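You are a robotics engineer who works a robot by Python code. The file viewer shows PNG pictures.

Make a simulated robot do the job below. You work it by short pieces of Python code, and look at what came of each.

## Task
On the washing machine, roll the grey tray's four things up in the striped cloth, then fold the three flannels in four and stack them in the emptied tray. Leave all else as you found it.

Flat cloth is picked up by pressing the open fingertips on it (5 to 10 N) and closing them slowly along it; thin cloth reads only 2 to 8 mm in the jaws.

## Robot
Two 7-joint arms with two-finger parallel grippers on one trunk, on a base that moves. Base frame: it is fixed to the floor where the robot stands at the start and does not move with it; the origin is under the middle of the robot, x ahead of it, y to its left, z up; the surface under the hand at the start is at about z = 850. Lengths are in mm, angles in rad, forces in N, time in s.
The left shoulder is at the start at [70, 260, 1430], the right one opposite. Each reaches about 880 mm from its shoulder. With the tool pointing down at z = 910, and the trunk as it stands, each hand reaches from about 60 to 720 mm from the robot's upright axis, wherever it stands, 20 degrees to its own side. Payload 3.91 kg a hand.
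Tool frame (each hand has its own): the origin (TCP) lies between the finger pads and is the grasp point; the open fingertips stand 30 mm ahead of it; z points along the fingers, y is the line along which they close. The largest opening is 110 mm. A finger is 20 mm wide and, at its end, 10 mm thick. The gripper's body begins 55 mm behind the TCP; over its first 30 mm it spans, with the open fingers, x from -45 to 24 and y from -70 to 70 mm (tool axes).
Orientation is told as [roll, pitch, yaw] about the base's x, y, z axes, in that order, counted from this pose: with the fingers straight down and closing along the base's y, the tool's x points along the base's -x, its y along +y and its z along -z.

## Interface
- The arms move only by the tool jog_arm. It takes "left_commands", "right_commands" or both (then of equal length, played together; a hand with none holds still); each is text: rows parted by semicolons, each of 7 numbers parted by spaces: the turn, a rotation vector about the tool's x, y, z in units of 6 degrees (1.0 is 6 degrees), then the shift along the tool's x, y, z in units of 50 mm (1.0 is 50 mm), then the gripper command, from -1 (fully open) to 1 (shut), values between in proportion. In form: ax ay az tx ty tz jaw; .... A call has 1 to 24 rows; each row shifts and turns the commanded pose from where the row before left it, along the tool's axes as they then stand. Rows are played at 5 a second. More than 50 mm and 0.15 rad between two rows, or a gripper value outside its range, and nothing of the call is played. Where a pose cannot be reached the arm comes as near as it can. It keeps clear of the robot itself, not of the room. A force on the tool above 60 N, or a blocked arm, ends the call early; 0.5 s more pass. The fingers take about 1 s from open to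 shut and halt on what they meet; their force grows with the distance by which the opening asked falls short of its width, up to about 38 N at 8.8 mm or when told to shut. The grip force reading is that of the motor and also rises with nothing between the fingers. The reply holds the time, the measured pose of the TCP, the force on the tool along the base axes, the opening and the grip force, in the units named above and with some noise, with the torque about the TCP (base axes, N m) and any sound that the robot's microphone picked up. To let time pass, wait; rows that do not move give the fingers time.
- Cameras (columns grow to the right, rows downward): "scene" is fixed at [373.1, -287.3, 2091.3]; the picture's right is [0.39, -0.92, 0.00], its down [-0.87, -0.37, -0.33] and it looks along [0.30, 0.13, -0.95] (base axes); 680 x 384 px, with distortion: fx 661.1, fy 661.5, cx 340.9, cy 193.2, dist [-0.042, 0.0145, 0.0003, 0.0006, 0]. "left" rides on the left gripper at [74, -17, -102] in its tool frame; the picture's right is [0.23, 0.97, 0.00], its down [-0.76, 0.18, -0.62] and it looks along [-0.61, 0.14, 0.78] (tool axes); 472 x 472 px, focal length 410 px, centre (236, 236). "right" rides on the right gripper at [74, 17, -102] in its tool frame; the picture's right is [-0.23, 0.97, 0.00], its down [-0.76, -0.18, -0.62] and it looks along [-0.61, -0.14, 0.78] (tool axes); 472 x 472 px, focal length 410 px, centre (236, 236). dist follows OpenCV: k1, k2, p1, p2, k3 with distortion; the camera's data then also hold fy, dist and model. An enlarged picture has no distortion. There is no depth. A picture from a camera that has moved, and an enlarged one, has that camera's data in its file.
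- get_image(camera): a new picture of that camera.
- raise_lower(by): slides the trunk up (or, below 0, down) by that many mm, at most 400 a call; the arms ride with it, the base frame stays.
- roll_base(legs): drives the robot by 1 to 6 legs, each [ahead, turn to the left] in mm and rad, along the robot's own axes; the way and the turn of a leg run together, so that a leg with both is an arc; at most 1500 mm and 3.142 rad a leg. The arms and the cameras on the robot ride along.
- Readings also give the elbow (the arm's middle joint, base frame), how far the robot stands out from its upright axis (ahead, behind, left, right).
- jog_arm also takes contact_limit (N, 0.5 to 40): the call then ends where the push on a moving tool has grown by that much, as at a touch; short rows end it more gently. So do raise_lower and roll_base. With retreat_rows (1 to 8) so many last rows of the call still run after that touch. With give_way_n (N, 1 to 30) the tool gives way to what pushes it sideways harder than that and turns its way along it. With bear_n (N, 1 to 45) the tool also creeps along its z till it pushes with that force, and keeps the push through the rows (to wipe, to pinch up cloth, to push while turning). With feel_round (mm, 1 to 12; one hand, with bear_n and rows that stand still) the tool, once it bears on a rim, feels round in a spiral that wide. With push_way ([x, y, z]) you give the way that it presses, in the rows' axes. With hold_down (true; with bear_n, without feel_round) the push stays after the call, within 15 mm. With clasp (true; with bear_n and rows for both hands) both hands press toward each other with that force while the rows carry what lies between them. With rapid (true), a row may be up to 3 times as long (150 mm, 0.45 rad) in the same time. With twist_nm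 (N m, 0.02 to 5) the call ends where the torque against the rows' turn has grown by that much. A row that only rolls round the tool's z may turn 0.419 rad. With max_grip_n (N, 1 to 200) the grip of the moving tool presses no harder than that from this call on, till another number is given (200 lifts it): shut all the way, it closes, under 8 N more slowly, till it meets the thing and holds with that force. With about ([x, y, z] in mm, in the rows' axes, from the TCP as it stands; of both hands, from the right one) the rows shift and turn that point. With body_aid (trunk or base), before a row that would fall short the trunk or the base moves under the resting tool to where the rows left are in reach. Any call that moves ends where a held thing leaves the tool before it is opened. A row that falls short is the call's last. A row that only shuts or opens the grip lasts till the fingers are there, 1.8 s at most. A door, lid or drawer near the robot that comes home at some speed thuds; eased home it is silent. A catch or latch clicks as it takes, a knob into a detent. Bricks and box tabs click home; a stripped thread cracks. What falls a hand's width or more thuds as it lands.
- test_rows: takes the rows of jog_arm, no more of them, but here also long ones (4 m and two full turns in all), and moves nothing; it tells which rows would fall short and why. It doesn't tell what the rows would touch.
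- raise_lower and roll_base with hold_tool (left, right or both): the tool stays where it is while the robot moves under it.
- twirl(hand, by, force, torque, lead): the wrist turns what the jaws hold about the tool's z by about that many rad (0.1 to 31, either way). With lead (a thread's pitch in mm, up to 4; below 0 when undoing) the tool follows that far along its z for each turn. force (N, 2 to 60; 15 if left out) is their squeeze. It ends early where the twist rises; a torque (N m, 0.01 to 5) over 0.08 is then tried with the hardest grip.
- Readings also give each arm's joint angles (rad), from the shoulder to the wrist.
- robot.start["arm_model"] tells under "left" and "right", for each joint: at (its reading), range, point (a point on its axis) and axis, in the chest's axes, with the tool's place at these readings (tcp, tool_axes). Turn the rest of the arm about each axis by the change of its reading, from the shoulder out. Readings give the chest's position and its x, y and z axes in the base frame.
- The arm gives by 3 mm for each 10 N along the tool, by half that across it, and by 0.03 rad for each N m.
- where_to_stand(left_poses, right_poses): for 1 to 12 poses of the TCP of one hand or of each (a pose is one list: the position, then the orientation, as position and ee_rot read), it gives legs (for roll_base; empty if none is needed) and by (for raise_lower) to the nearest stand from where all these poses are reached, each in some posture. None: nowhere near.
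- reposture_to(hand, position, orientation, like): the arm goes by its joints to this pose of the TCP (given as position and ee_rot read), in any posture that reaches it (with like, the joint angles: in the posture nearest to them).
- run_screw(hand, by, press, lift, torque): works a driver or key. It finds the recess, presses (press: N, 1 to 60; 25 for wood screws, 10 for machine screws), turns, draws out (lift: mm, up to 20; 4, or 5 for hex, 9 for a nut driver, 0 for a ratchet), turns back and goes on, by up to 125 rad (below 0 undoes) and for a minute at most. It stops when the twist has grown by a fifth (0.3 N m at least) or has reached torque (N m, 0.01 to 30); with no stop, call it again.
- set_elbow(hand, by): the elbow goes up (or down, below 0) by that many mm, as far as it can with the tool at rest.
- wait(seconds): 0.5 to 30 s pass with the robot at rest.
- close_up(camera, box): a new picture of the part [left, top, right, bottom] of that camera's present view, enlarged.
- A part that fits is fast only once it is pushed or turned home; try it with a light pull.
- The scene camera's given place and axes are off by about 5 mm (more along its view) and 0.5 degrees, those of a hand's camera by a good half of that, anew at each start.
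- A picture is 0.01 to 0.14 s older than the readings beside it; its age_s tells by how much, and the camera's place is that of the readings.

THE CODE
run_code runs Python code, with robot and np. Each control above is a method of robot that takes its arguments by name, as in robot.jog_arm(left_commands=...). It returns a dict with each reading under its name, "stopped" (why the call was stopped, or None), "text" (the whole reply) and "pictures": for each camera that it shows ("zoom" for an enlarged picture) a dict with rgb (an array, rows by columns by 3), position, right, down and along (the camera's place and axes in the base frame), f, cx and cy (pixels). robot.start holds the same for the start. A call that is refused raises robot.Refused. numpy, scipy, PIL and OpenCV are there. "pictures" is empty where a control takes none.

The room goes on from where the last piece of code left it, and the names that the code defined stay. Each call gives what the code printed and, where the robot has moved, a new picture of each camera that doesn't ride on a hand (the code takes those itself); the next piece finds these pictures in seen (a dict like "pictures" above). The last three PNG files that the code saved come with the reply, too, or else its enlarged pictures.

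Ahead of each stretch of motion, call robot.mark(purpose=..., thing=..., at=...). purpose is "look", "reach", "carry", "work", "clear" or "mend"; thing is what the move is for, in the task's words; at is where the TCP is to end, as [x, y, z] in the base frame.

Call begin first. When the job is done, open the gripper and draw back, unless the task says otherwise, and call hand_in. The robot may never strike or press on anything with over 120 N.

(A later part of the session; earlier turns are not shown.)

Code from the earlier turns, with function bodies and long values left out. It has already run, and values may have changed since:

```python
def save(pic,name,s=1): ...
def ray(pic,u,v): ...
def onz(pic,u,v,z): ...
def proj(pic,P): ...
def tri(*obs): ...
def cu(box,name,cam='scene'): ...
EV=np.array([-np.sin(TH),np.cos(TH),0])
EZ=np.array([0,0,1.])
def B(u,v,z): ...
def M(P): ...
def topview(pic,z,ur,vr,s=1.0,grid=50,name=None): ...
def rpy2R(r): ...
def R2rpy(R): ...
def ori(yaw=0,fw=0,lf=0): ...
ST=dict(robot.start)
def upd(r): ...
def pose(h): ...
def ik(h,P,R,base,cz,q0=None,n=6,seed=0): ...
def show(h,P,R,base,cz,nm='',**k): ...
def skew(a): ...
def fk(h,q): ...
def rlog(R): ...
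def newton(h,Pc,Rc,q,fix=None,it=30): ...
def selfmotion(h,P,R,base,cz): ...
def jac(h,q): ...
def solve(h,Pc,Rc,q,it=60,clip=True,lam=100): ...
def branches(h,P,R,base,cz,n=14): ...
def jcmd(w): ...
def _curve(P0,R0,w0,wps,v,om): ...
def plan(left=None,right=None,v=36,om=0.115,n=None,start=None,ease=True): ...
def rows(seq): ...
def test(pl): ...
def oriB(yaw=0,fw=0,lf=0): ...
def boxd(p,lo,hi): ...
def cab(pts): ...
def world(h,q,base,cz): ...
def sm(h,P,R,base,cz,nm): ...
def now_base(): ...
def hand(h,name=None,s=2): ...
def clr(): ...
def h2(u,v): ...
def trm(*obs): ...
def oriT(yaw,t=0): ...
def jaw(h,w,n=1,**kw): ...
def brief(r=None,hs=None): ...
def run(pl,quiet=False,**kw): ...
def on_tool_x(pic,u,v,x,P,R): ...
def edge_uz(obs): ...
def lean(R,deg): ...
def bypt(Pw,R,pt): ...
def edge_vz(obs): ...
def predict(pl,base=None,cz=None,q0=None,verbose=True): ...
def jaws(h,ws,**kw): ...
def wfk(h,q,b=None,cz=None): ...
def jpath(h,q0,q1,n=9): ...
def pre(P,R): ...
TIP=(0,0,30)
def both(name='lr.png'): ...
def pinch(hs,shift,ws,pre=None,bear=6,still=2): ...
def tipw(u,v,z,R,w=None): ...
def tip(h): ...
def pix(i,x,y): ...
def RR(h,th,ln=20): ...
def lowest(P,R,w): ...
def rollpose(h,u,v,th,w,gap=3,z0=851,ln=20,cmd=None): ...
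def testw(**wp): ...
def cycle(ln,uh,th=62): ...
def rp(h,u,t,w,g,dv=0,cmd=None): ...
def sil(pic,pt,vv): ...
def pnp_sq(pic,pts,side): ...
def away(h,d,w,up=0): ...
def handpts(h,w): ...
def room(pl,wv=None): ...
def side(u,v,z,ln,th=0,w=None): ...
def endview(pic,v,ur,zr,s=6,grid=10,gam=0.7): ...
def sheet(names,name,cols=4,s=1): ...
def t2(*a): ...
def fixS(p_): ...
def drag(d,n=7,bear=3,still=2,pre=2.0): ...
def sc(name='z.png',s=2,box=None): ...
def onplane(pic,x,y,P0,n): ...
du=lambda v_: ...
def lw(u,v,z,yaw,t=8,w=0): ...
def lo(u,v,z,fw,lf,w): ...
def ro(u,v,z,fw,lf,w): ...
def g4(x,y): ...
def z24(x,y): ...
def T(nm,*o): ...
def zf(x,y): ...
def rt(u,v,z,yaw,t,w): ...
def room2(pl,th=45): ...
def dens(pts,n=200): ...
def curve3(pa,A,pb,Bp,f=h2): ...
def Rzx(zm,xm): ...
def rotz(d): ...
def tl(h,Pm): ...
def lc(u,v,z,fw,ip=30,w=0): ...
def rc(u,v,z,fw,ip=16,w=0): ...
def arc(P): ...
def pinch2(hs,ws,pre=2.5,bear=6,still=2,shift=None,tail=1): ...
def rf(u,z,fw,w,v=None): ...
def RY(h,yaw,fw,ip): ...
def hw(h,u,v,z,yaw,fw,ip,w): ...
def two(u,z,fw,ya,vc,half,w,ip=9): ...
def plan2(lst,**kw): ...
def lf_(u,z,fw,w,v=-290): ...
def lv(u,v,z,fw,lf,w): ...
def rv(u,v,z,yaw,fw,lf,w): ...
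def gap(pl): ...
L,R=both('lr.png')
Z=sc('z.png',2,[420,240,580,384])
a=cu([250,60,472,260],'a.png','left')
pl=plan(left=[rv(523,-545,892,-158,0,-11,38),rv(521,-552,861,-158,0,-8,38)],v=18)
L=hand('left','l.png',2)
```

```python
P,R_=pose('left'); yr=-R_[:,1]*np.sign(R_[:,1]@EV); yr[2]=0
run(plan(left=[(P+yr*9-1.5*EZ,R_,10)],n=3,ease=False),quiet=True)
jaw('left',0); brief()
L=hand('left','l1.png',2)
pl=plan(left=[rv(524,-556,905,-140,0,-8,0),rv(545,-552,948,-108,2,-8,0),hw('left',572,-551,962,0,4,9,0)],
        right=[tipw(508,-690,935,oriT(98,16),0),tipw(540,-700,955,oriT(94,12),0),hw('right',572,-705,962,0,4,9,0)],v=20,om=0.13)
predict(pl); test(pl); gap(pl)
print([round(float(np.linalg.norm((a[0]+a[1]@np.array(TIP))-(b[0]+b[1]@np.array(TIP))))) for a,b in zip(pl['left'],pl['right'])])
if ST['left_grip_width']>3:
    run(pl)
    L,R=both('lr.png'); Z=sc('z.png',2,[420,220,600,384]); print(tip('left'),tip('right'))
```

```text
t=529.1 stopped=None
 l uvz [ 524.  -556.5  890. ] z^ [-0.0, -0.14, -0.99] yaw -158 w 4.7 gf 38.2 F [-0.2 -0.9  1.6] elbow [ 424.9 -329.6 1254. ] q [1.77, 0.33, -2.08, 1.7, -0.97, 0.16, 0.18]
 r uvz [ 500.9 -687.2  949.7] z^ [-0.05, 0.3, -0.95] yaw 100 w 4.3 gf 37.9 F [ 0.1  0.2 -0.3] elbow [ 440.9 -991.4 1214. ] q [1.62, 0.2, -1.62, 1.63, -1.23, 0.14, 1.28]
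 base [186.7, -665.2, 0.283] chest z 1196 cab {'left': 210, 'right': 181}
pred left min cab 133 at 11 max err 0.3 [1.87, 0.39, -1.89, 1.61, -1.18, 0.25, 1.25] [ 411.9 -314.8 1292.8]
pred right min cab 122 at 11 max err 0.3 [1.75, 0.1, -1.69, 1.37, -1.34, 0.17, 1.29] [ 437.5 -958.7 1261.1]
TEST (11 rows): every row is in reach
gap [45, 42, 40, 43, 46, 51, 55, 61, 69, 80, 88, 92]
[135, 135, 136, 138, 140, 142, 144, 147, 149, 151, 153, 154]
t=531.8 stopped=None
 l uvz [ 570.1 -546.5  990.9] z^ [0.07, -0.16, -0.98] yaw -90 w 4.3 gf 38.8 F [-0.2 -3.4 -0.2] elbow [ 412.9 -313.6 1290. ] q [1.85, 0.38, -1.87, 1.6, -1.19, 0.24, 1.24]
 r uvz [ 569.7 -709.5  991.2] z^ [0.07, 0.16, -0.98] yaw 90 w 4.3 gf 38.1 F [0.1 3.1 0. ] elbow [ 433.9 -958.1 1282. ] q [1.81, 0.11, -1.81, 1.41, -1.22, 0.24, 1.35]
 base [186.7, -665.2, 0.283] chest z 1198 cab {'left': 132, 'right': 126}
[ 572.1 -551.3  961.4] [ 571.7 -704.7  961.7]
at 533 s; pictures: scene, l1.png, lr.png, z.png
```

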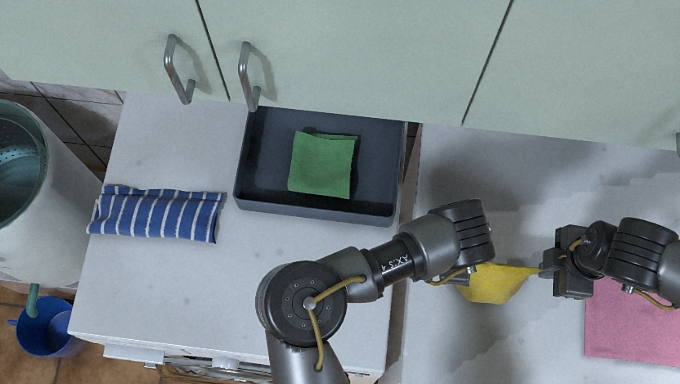

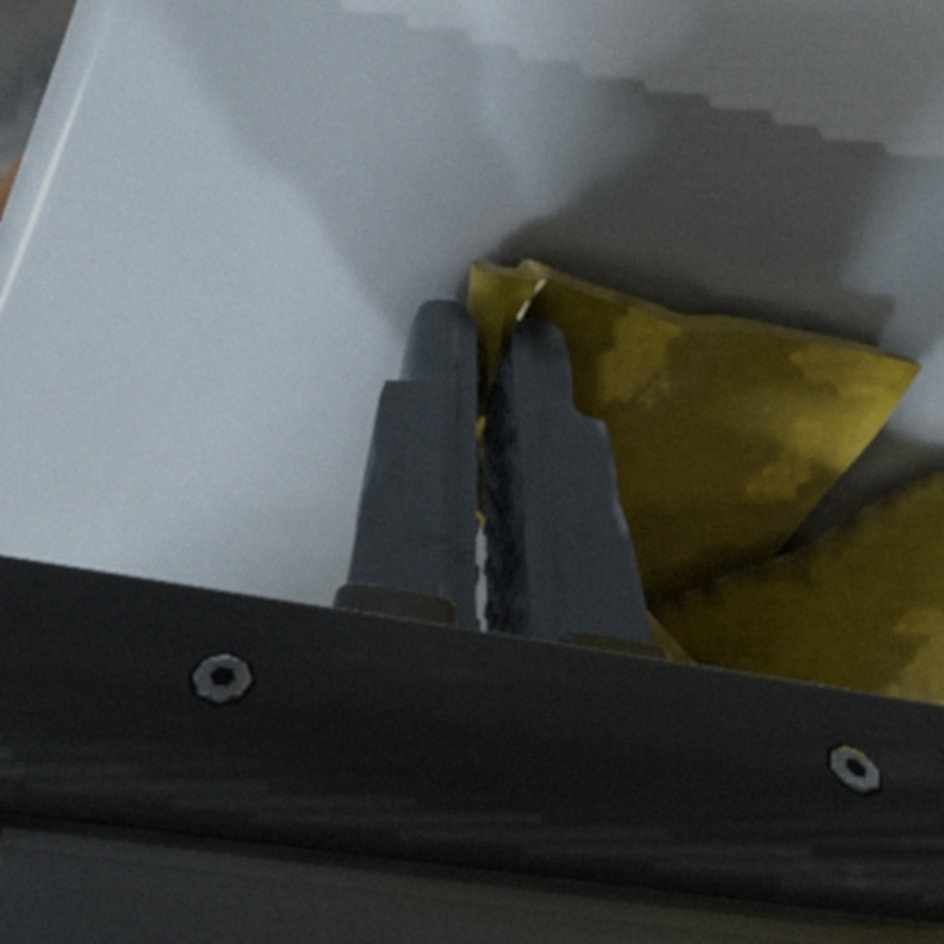

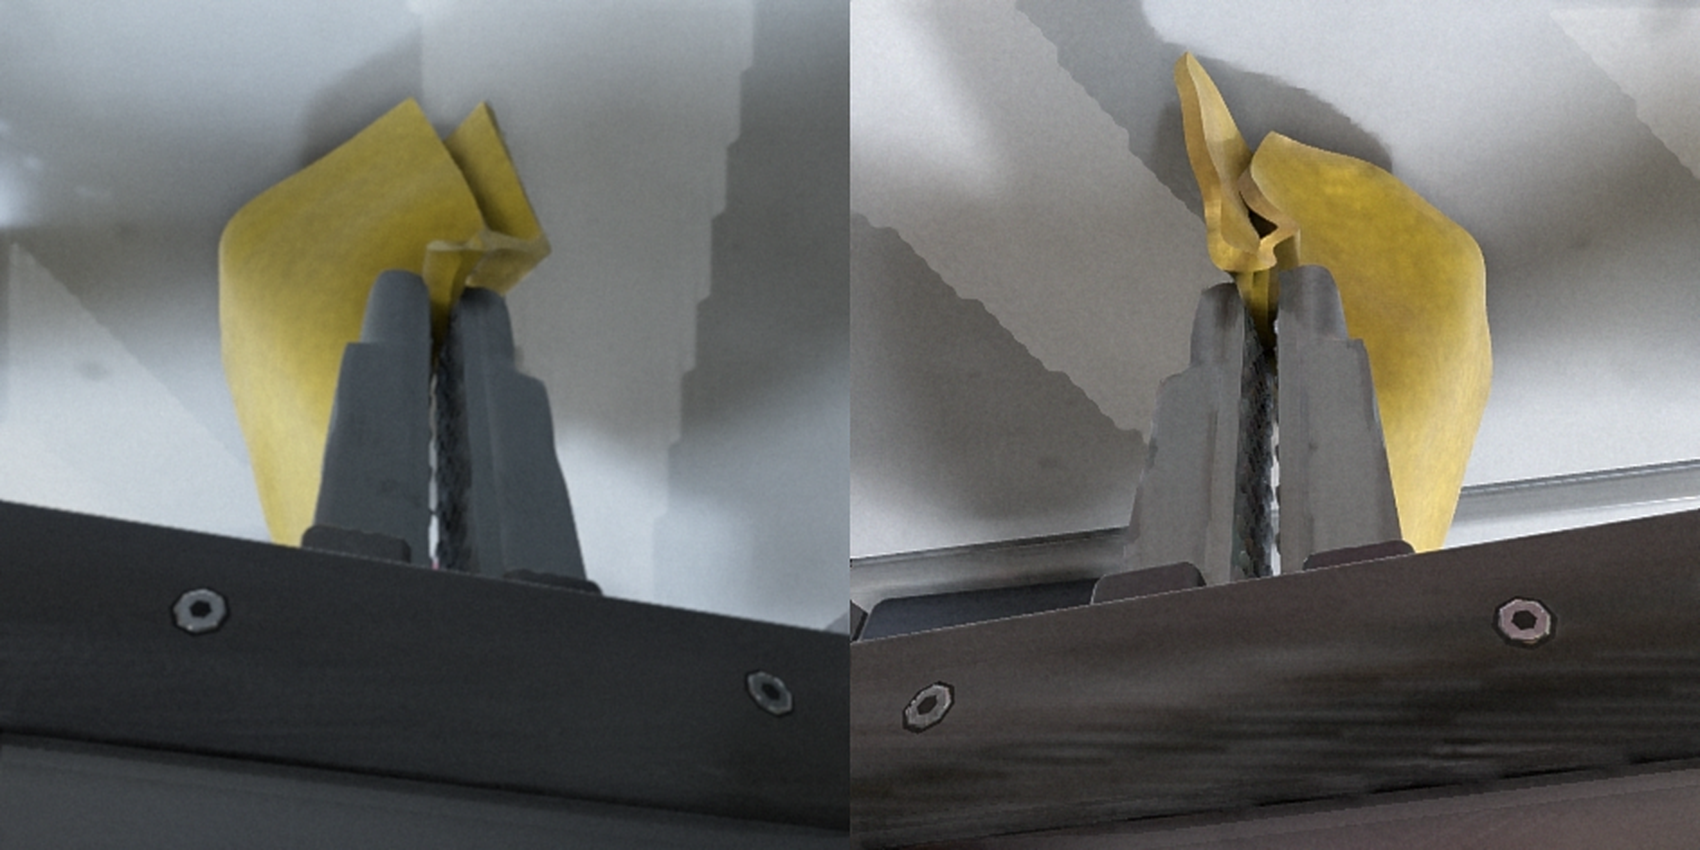

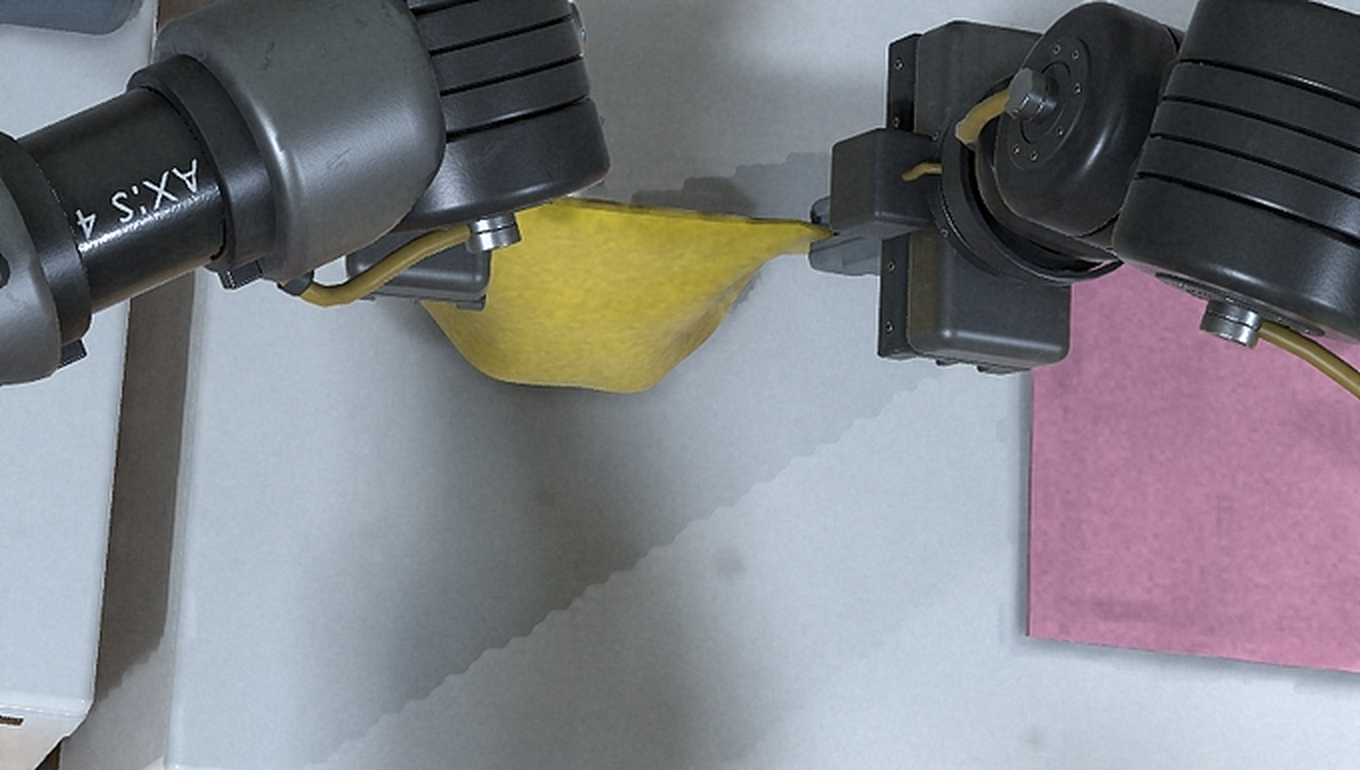

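```python
vc=-628; hf=74.5
pl=plan2([two(602,962,11,0,vc,hf+.5,0),two(565,942,15,0,vc,hf,0),two(520,905,24,0,vc,hf,0),two(478,871,33,0,vc,hf,0)],v=18)
predict(pl); room(pl); room2(pl,80); test(pl)
robot.mark(purpose='mend',thing='yellow flannel',at=pl['right'][-1][0].tolist())
run(pl)
L,R=both('lr.png'); Z=sc('z.png',2,[420,240,580,384]); print(tip('left'),tip('right'))
```

```text
pred left min cab 129 at 1 max err 0.0 [1.68, 0.38, -2.04, 2.31, -1.18, -0.8, 1.81] [ 424.2 -315.  1222.5]
pred right min cab 124 at 1 max err 0.0 [1.68, -0.0, -1.99, 2.09, -1.29, -0.69, 2.06] [ 440.8 -920.7 1228. ]
room left {('finger', 'counter'): (np.float64(11.6), 13.0)}
room right {('finger', 'counter'): (np.float64(11.6), 13.0)}
cupboard left {}
cupboard right {}
TEST (13 rows): every row is in reach
t=536.1 stopped=None
 l uvz [ 461.3 -548.2  895.7] z^ [0.54, -0.15, -0.83] yaw -90 w 4.3 gf 38.1 F [-0.1 -1.6 -0.1] elbow [ 425.1 -318.2 1226. ] q [1.68, 0.36, -2.05, 2.3, -1.18, -0.8, 1.83]
 r uvz [ 461.9 -707.9  895.7] z^ [0.54, 0.15, -0.83] yaw 90 w 4.3 gf 38.2 F [0.1 1.  0.1] elbow [ 439.9 -913.  1242. ] q [1.72, -0.02, -2.05, 2.1, -1.23, -0.68, 2.07]
 base [186.7, -665.2, 0.283] chest z 1199 cab {'left': 239, 'right': 212}
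[ 477.4 -552.8  870.8] [ 478.2 -703.3  870.9]
at 536 s; pictures: scene, lr.png, z.png
```

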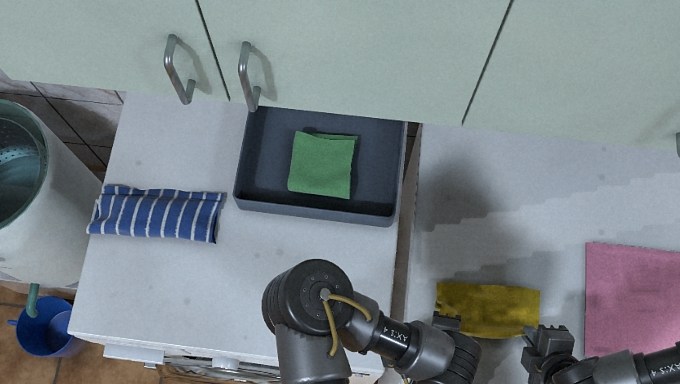

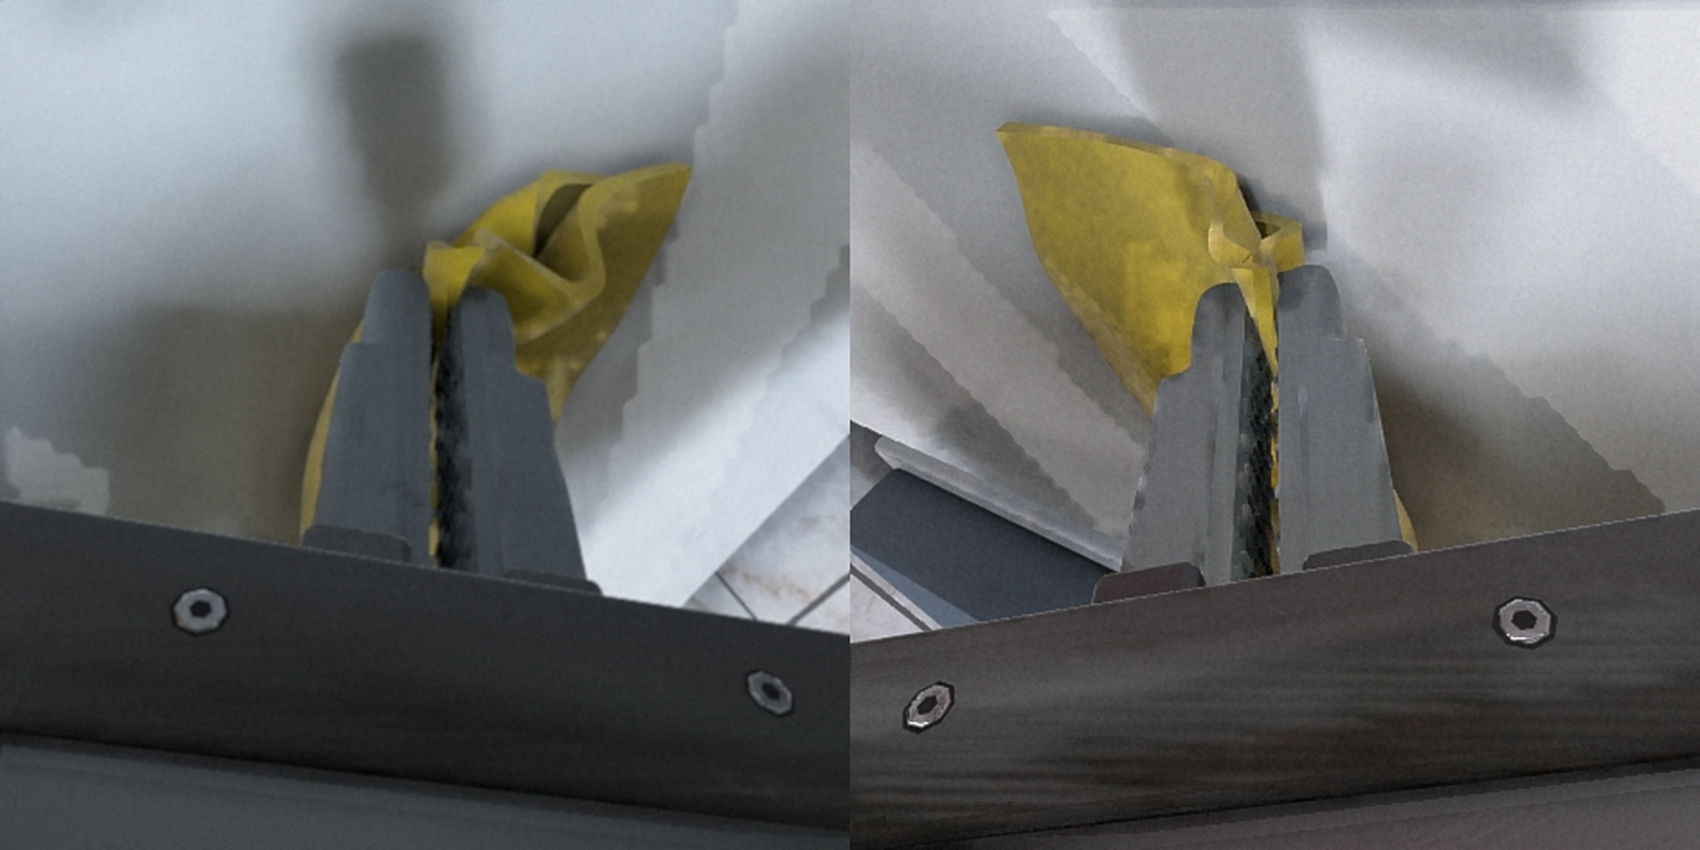

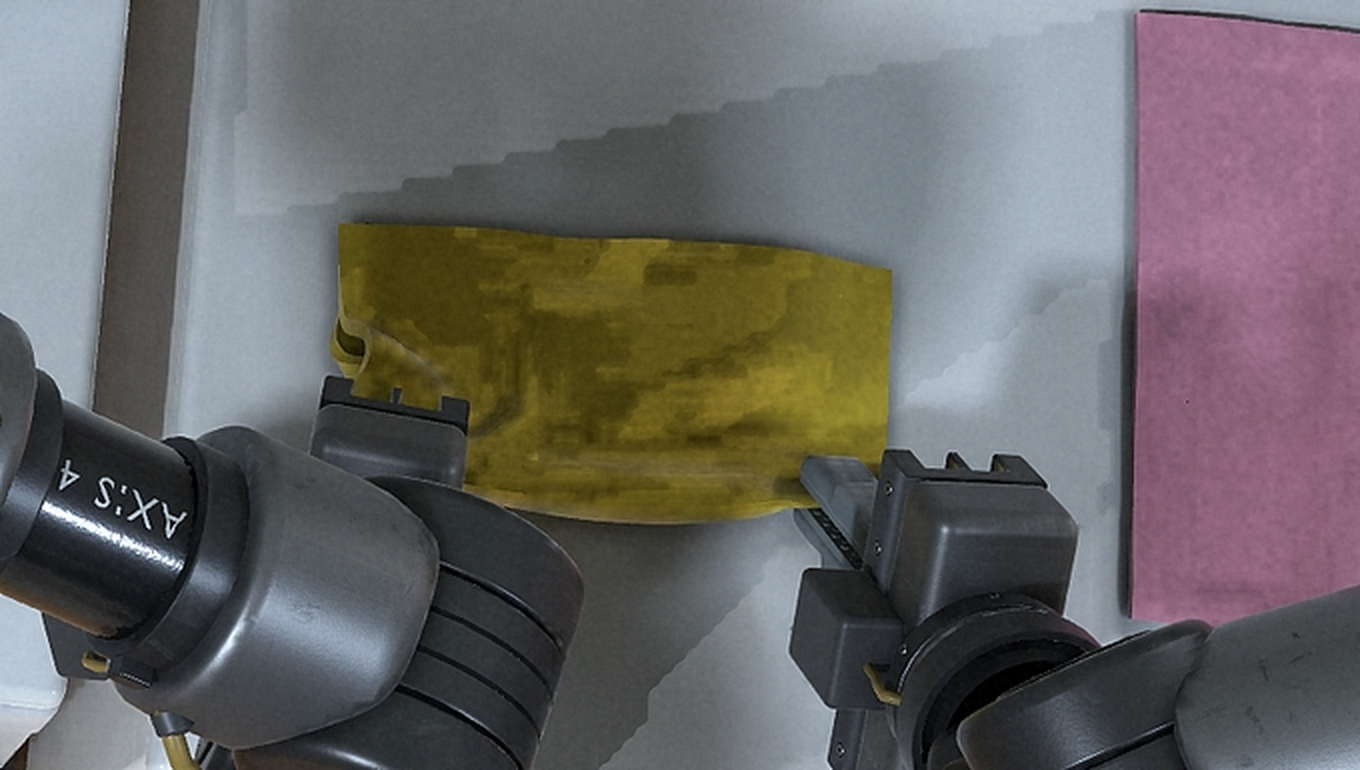

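```python
robot.mark(purpose='clear',thing='yellow flannel',at=hw('right',492,-775,905,0,4,22,40)[0].tolist())
jaw(['left','right'],22)
pl=plan(left=[hw('left',455,-546,890,0,30,10,28),hw('left',462,-505,908,0,16,16,34),hw('left',492,-478,905,0,4,22,40)],
        right=[hw('right',455,-710,890,0,30,10,28),hw('right',462,-750,908,0,16,16,34),hw('right',492,-775,905,0,4,22,40)],v=24)
predict(pl); room(pl); test(pl)
run(pl)
L,R=both('lr.png'); Z=sc('z.png',2,[420,240,580,384]); print(tip('left'),tip('right'))
```

```text
pred left min cab 230 at 8 max err 0.3 [1.73, 0.81, -1.9, 1.98, -0.95, 0.11, 1.16] [ 343.7 -177.1 1235. ]
pred right min cab 207 at 2 max err 0.1 [1.71, 0.49, -1.86, 1.94, -0.93, 0.02, 1.43] [  408.6 -1104.3  1237.5]
room left {('finger', 'counter'): (np.float64(6.1), 0.0)}
room right {('finger', 'counter'): (np.float64(6.6), 0.0)}
TEST (8 rows): every row is in reach
t=543.7 stopped=None
 l uvz [ 489.6 -466.4  933.4] z^ [0.07, -0.38, -0.92] yaw -90 w 40.2 gf 0.1 F [ 0.3 -0.9 -0.1] elbow [ 344.5 -176.1 1238. ] q [1.74, 0.8, -1.92, 1.98, -0.94, 0.12, 1.17]
 r uvz [ 490.3 -786.5  932.2] z^ [0.06, 0.38, -0.92] yaw 90 w 40.2 gf 0.0 F [0.1 0.4 0.1] elbow [  407.7 -1105.7  1237. ] q [1.71, 0.51, -1.87, 1.95, -0.92, 0.02, 1.43]
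 base [186.7, -665.2, 0.283] chest z 1198 cab {'left': 230, 'right': 224}
[ 491.6 -477.7  905.7] [ 492.3 -775.2  904.5]
at 544 s; pictures: scene, lr.png, z.png
```

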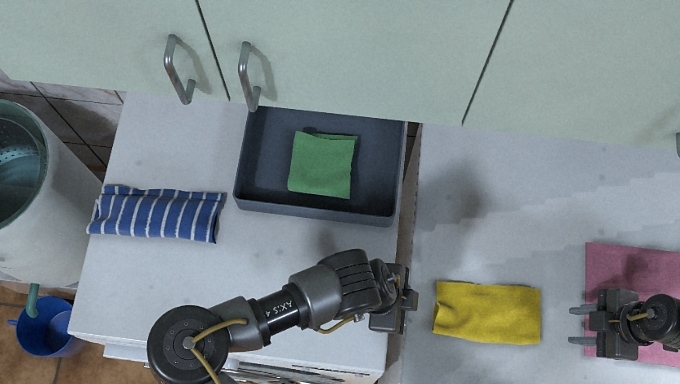

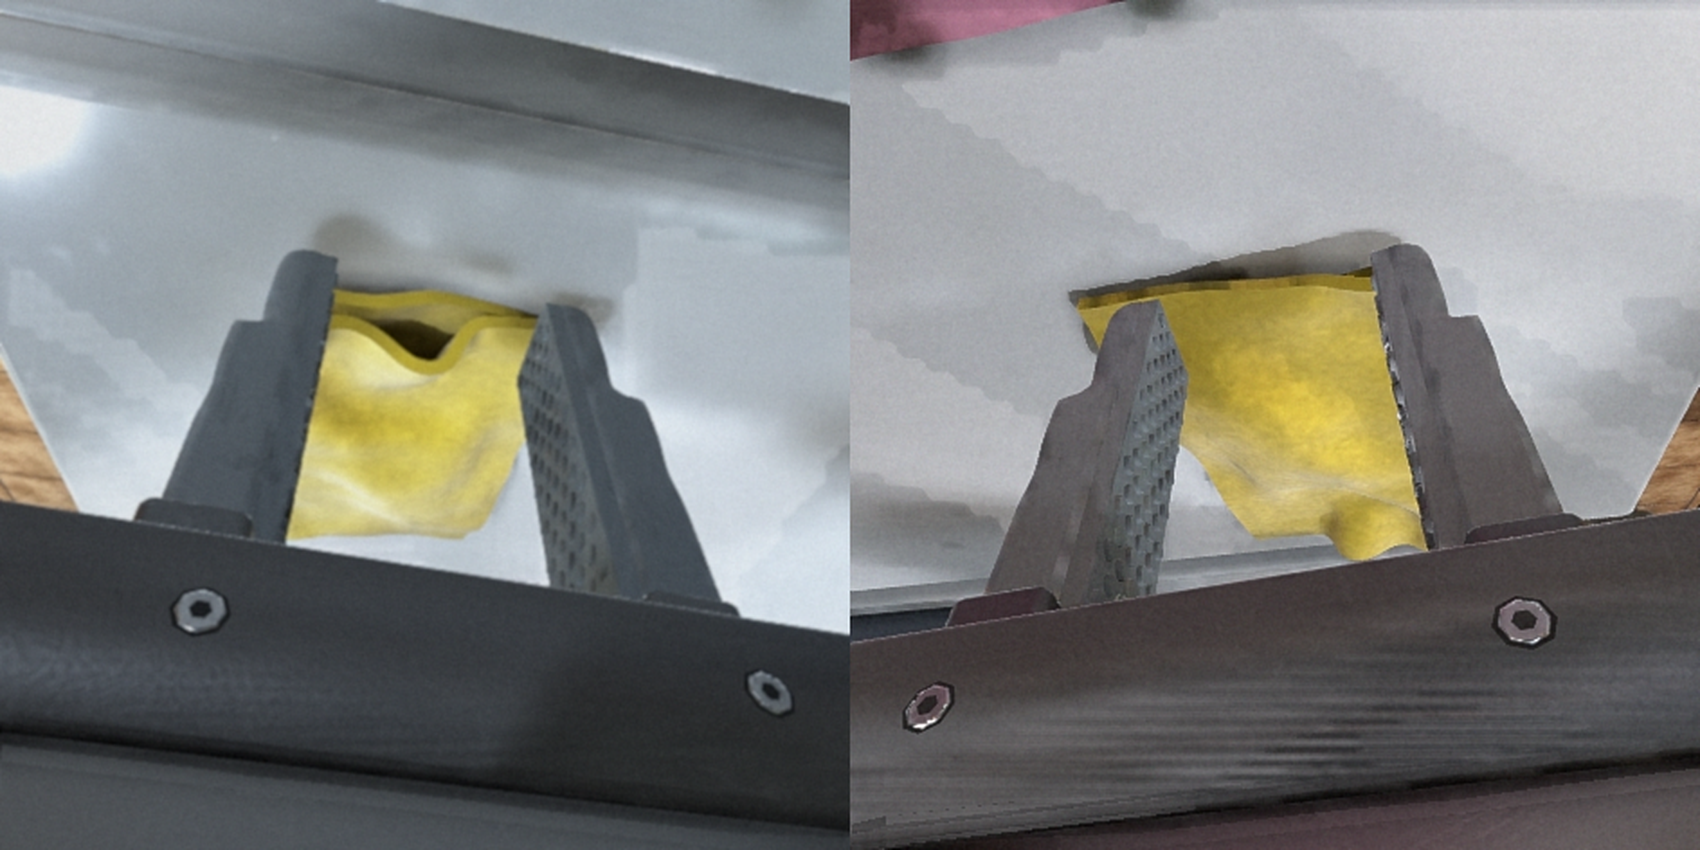

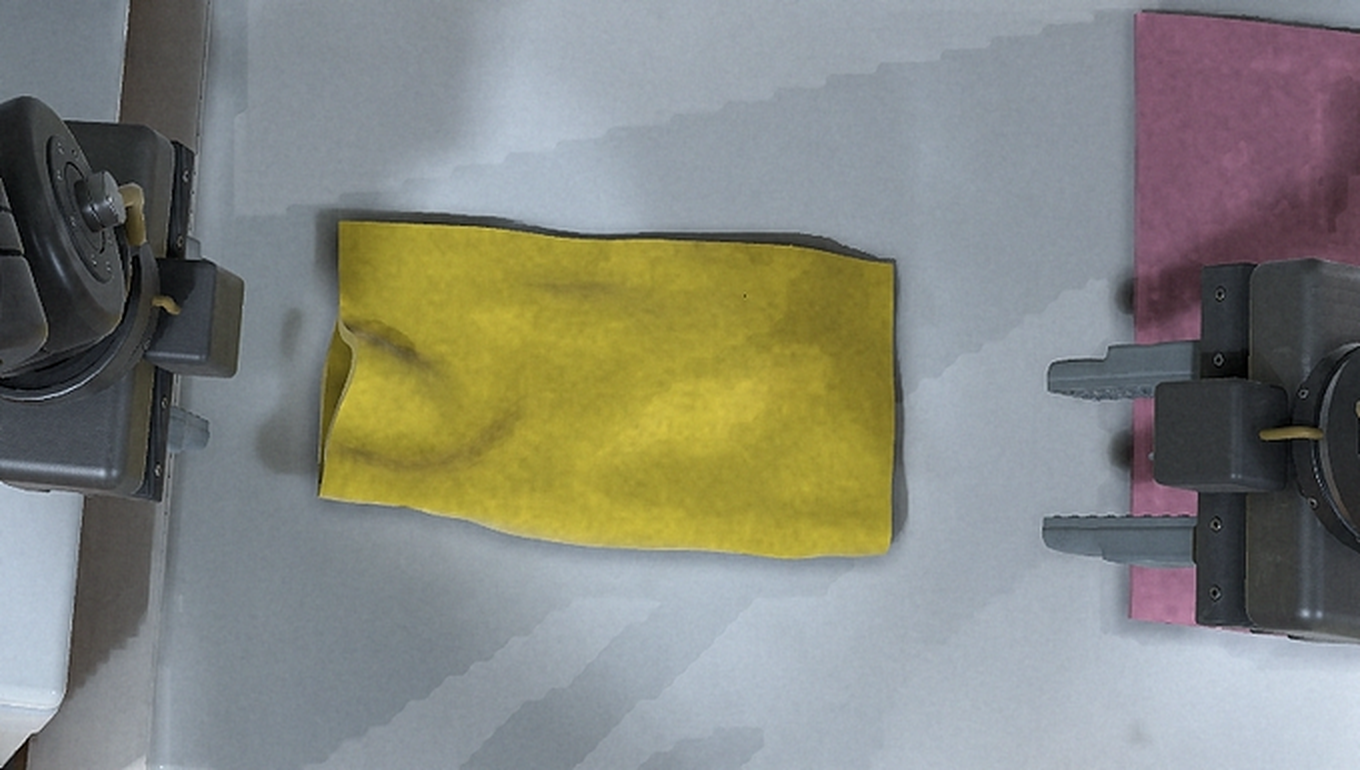

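```python
a=cu([160,130,330,240],'a.png','left'); save(a,'a.png',2.2)
b=cu([110,110,310,230],'b.png','right'); save(b,'b.png',2.2)
for x,y in[(339,222),(320,495),(894,264),(888,553),(600,238),(600,546)]: print(np.round(M(onz(Z,*h2(x,y),859)),1))
```

```text
[ 554.3 -532.4  859. ]
[ 457.9 -532.7  859. ]
[ 562.6 -728.7  859. ]
[ 461.5 -728.8  859. ]
[ 559.6 -624.8  859. ]
[ 452.1 -630.   859. ]
at 544 s; pictures: a.png, b.png
```

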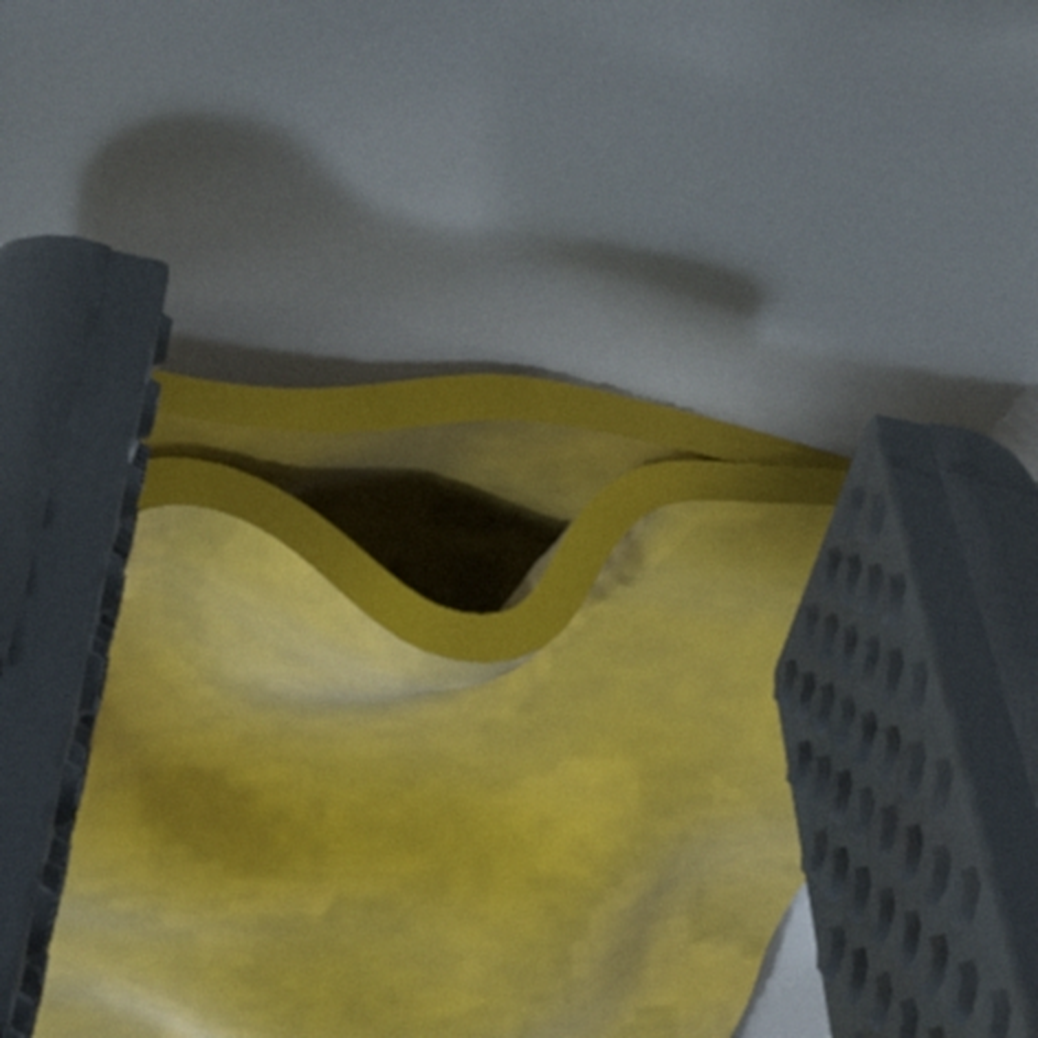

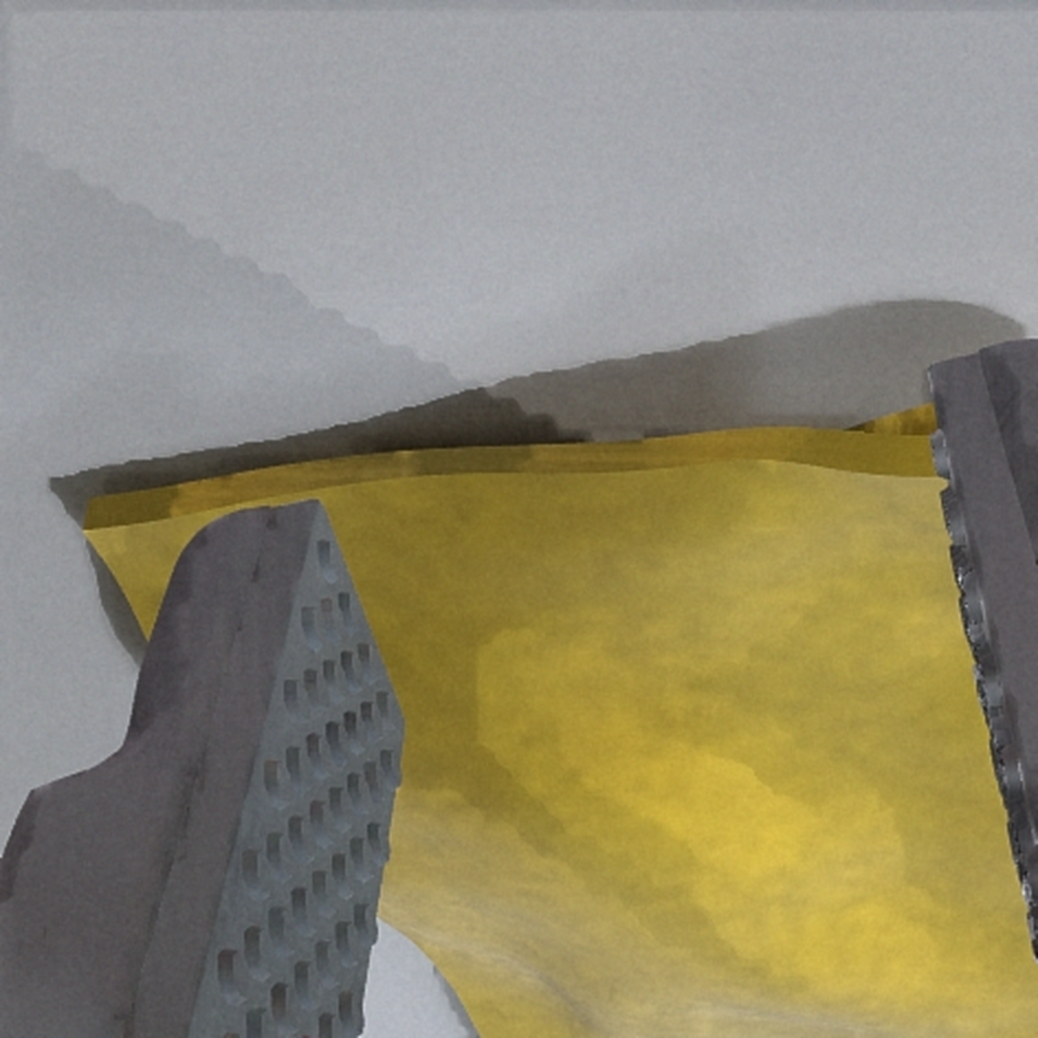

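```python
L=hand('left','L.png'); R=hand('right','R.png')
Z=sc('z.png',2,[400,200,680,384])
print(tip('left'),tip('right'))
```

```text
[ 491.6 -477.7  905.7] [ 492.3 -775.2  904.5]
at 544 s; pictures: L.png, R.png, z.png
```

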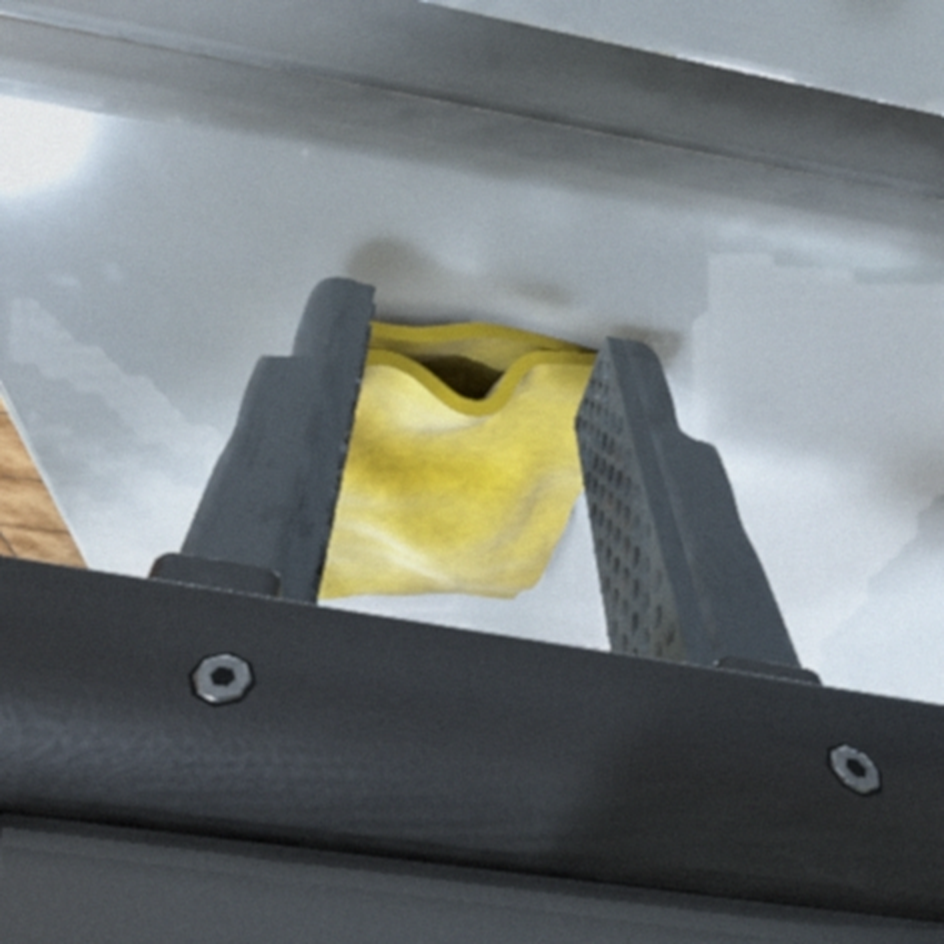

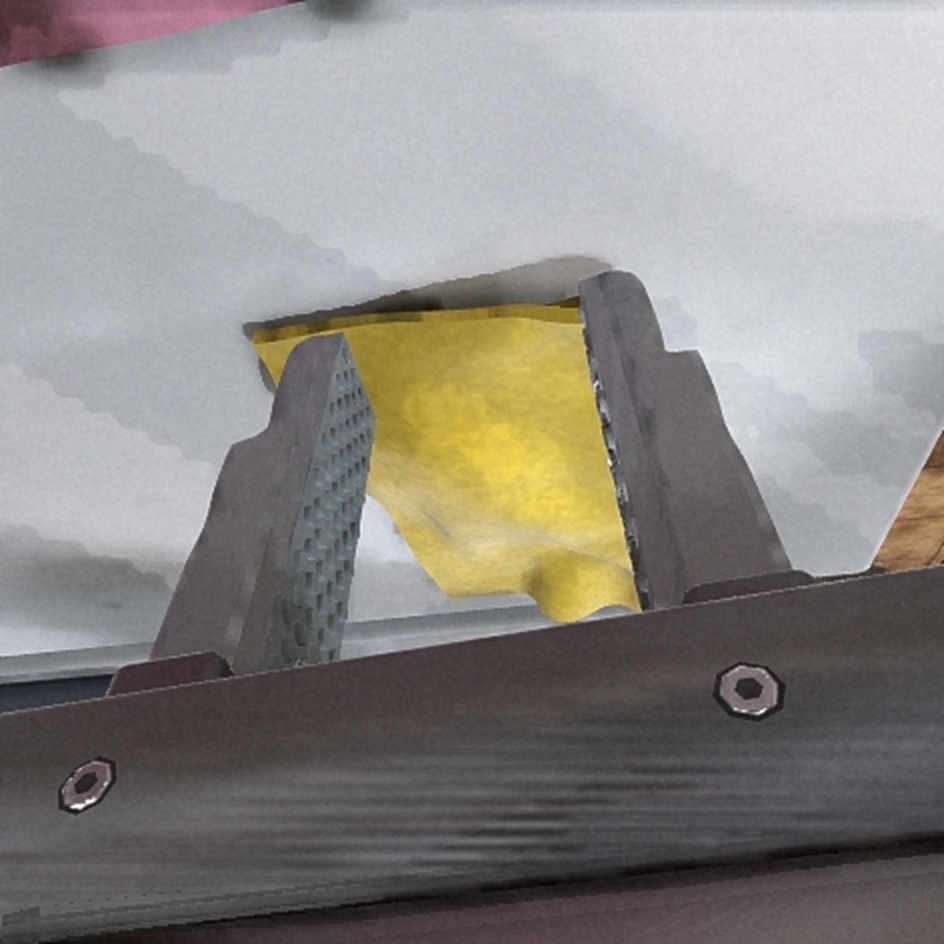

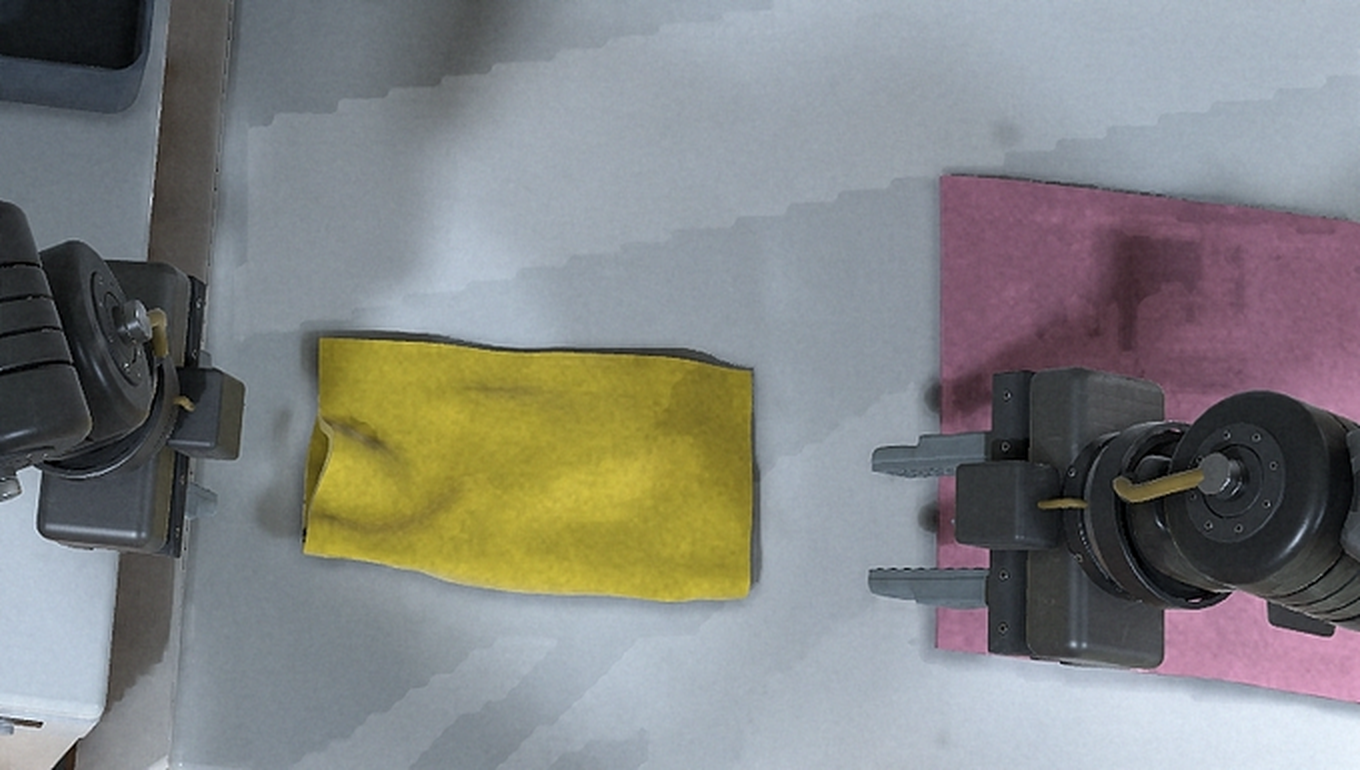

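```python
a=cu([110,110,320,220],'a.png','right'); save(a,'a.png',2)
Z2=fixS(cu([460,270,570,350],'z2.png')); save(Z2,'z2.png',2)
topview(Z2,858,(420,600),(-770,-500),s=4,name='tv.png')
```

```text
at 544 s; pictures: a.png, z2.png, tv.png
```

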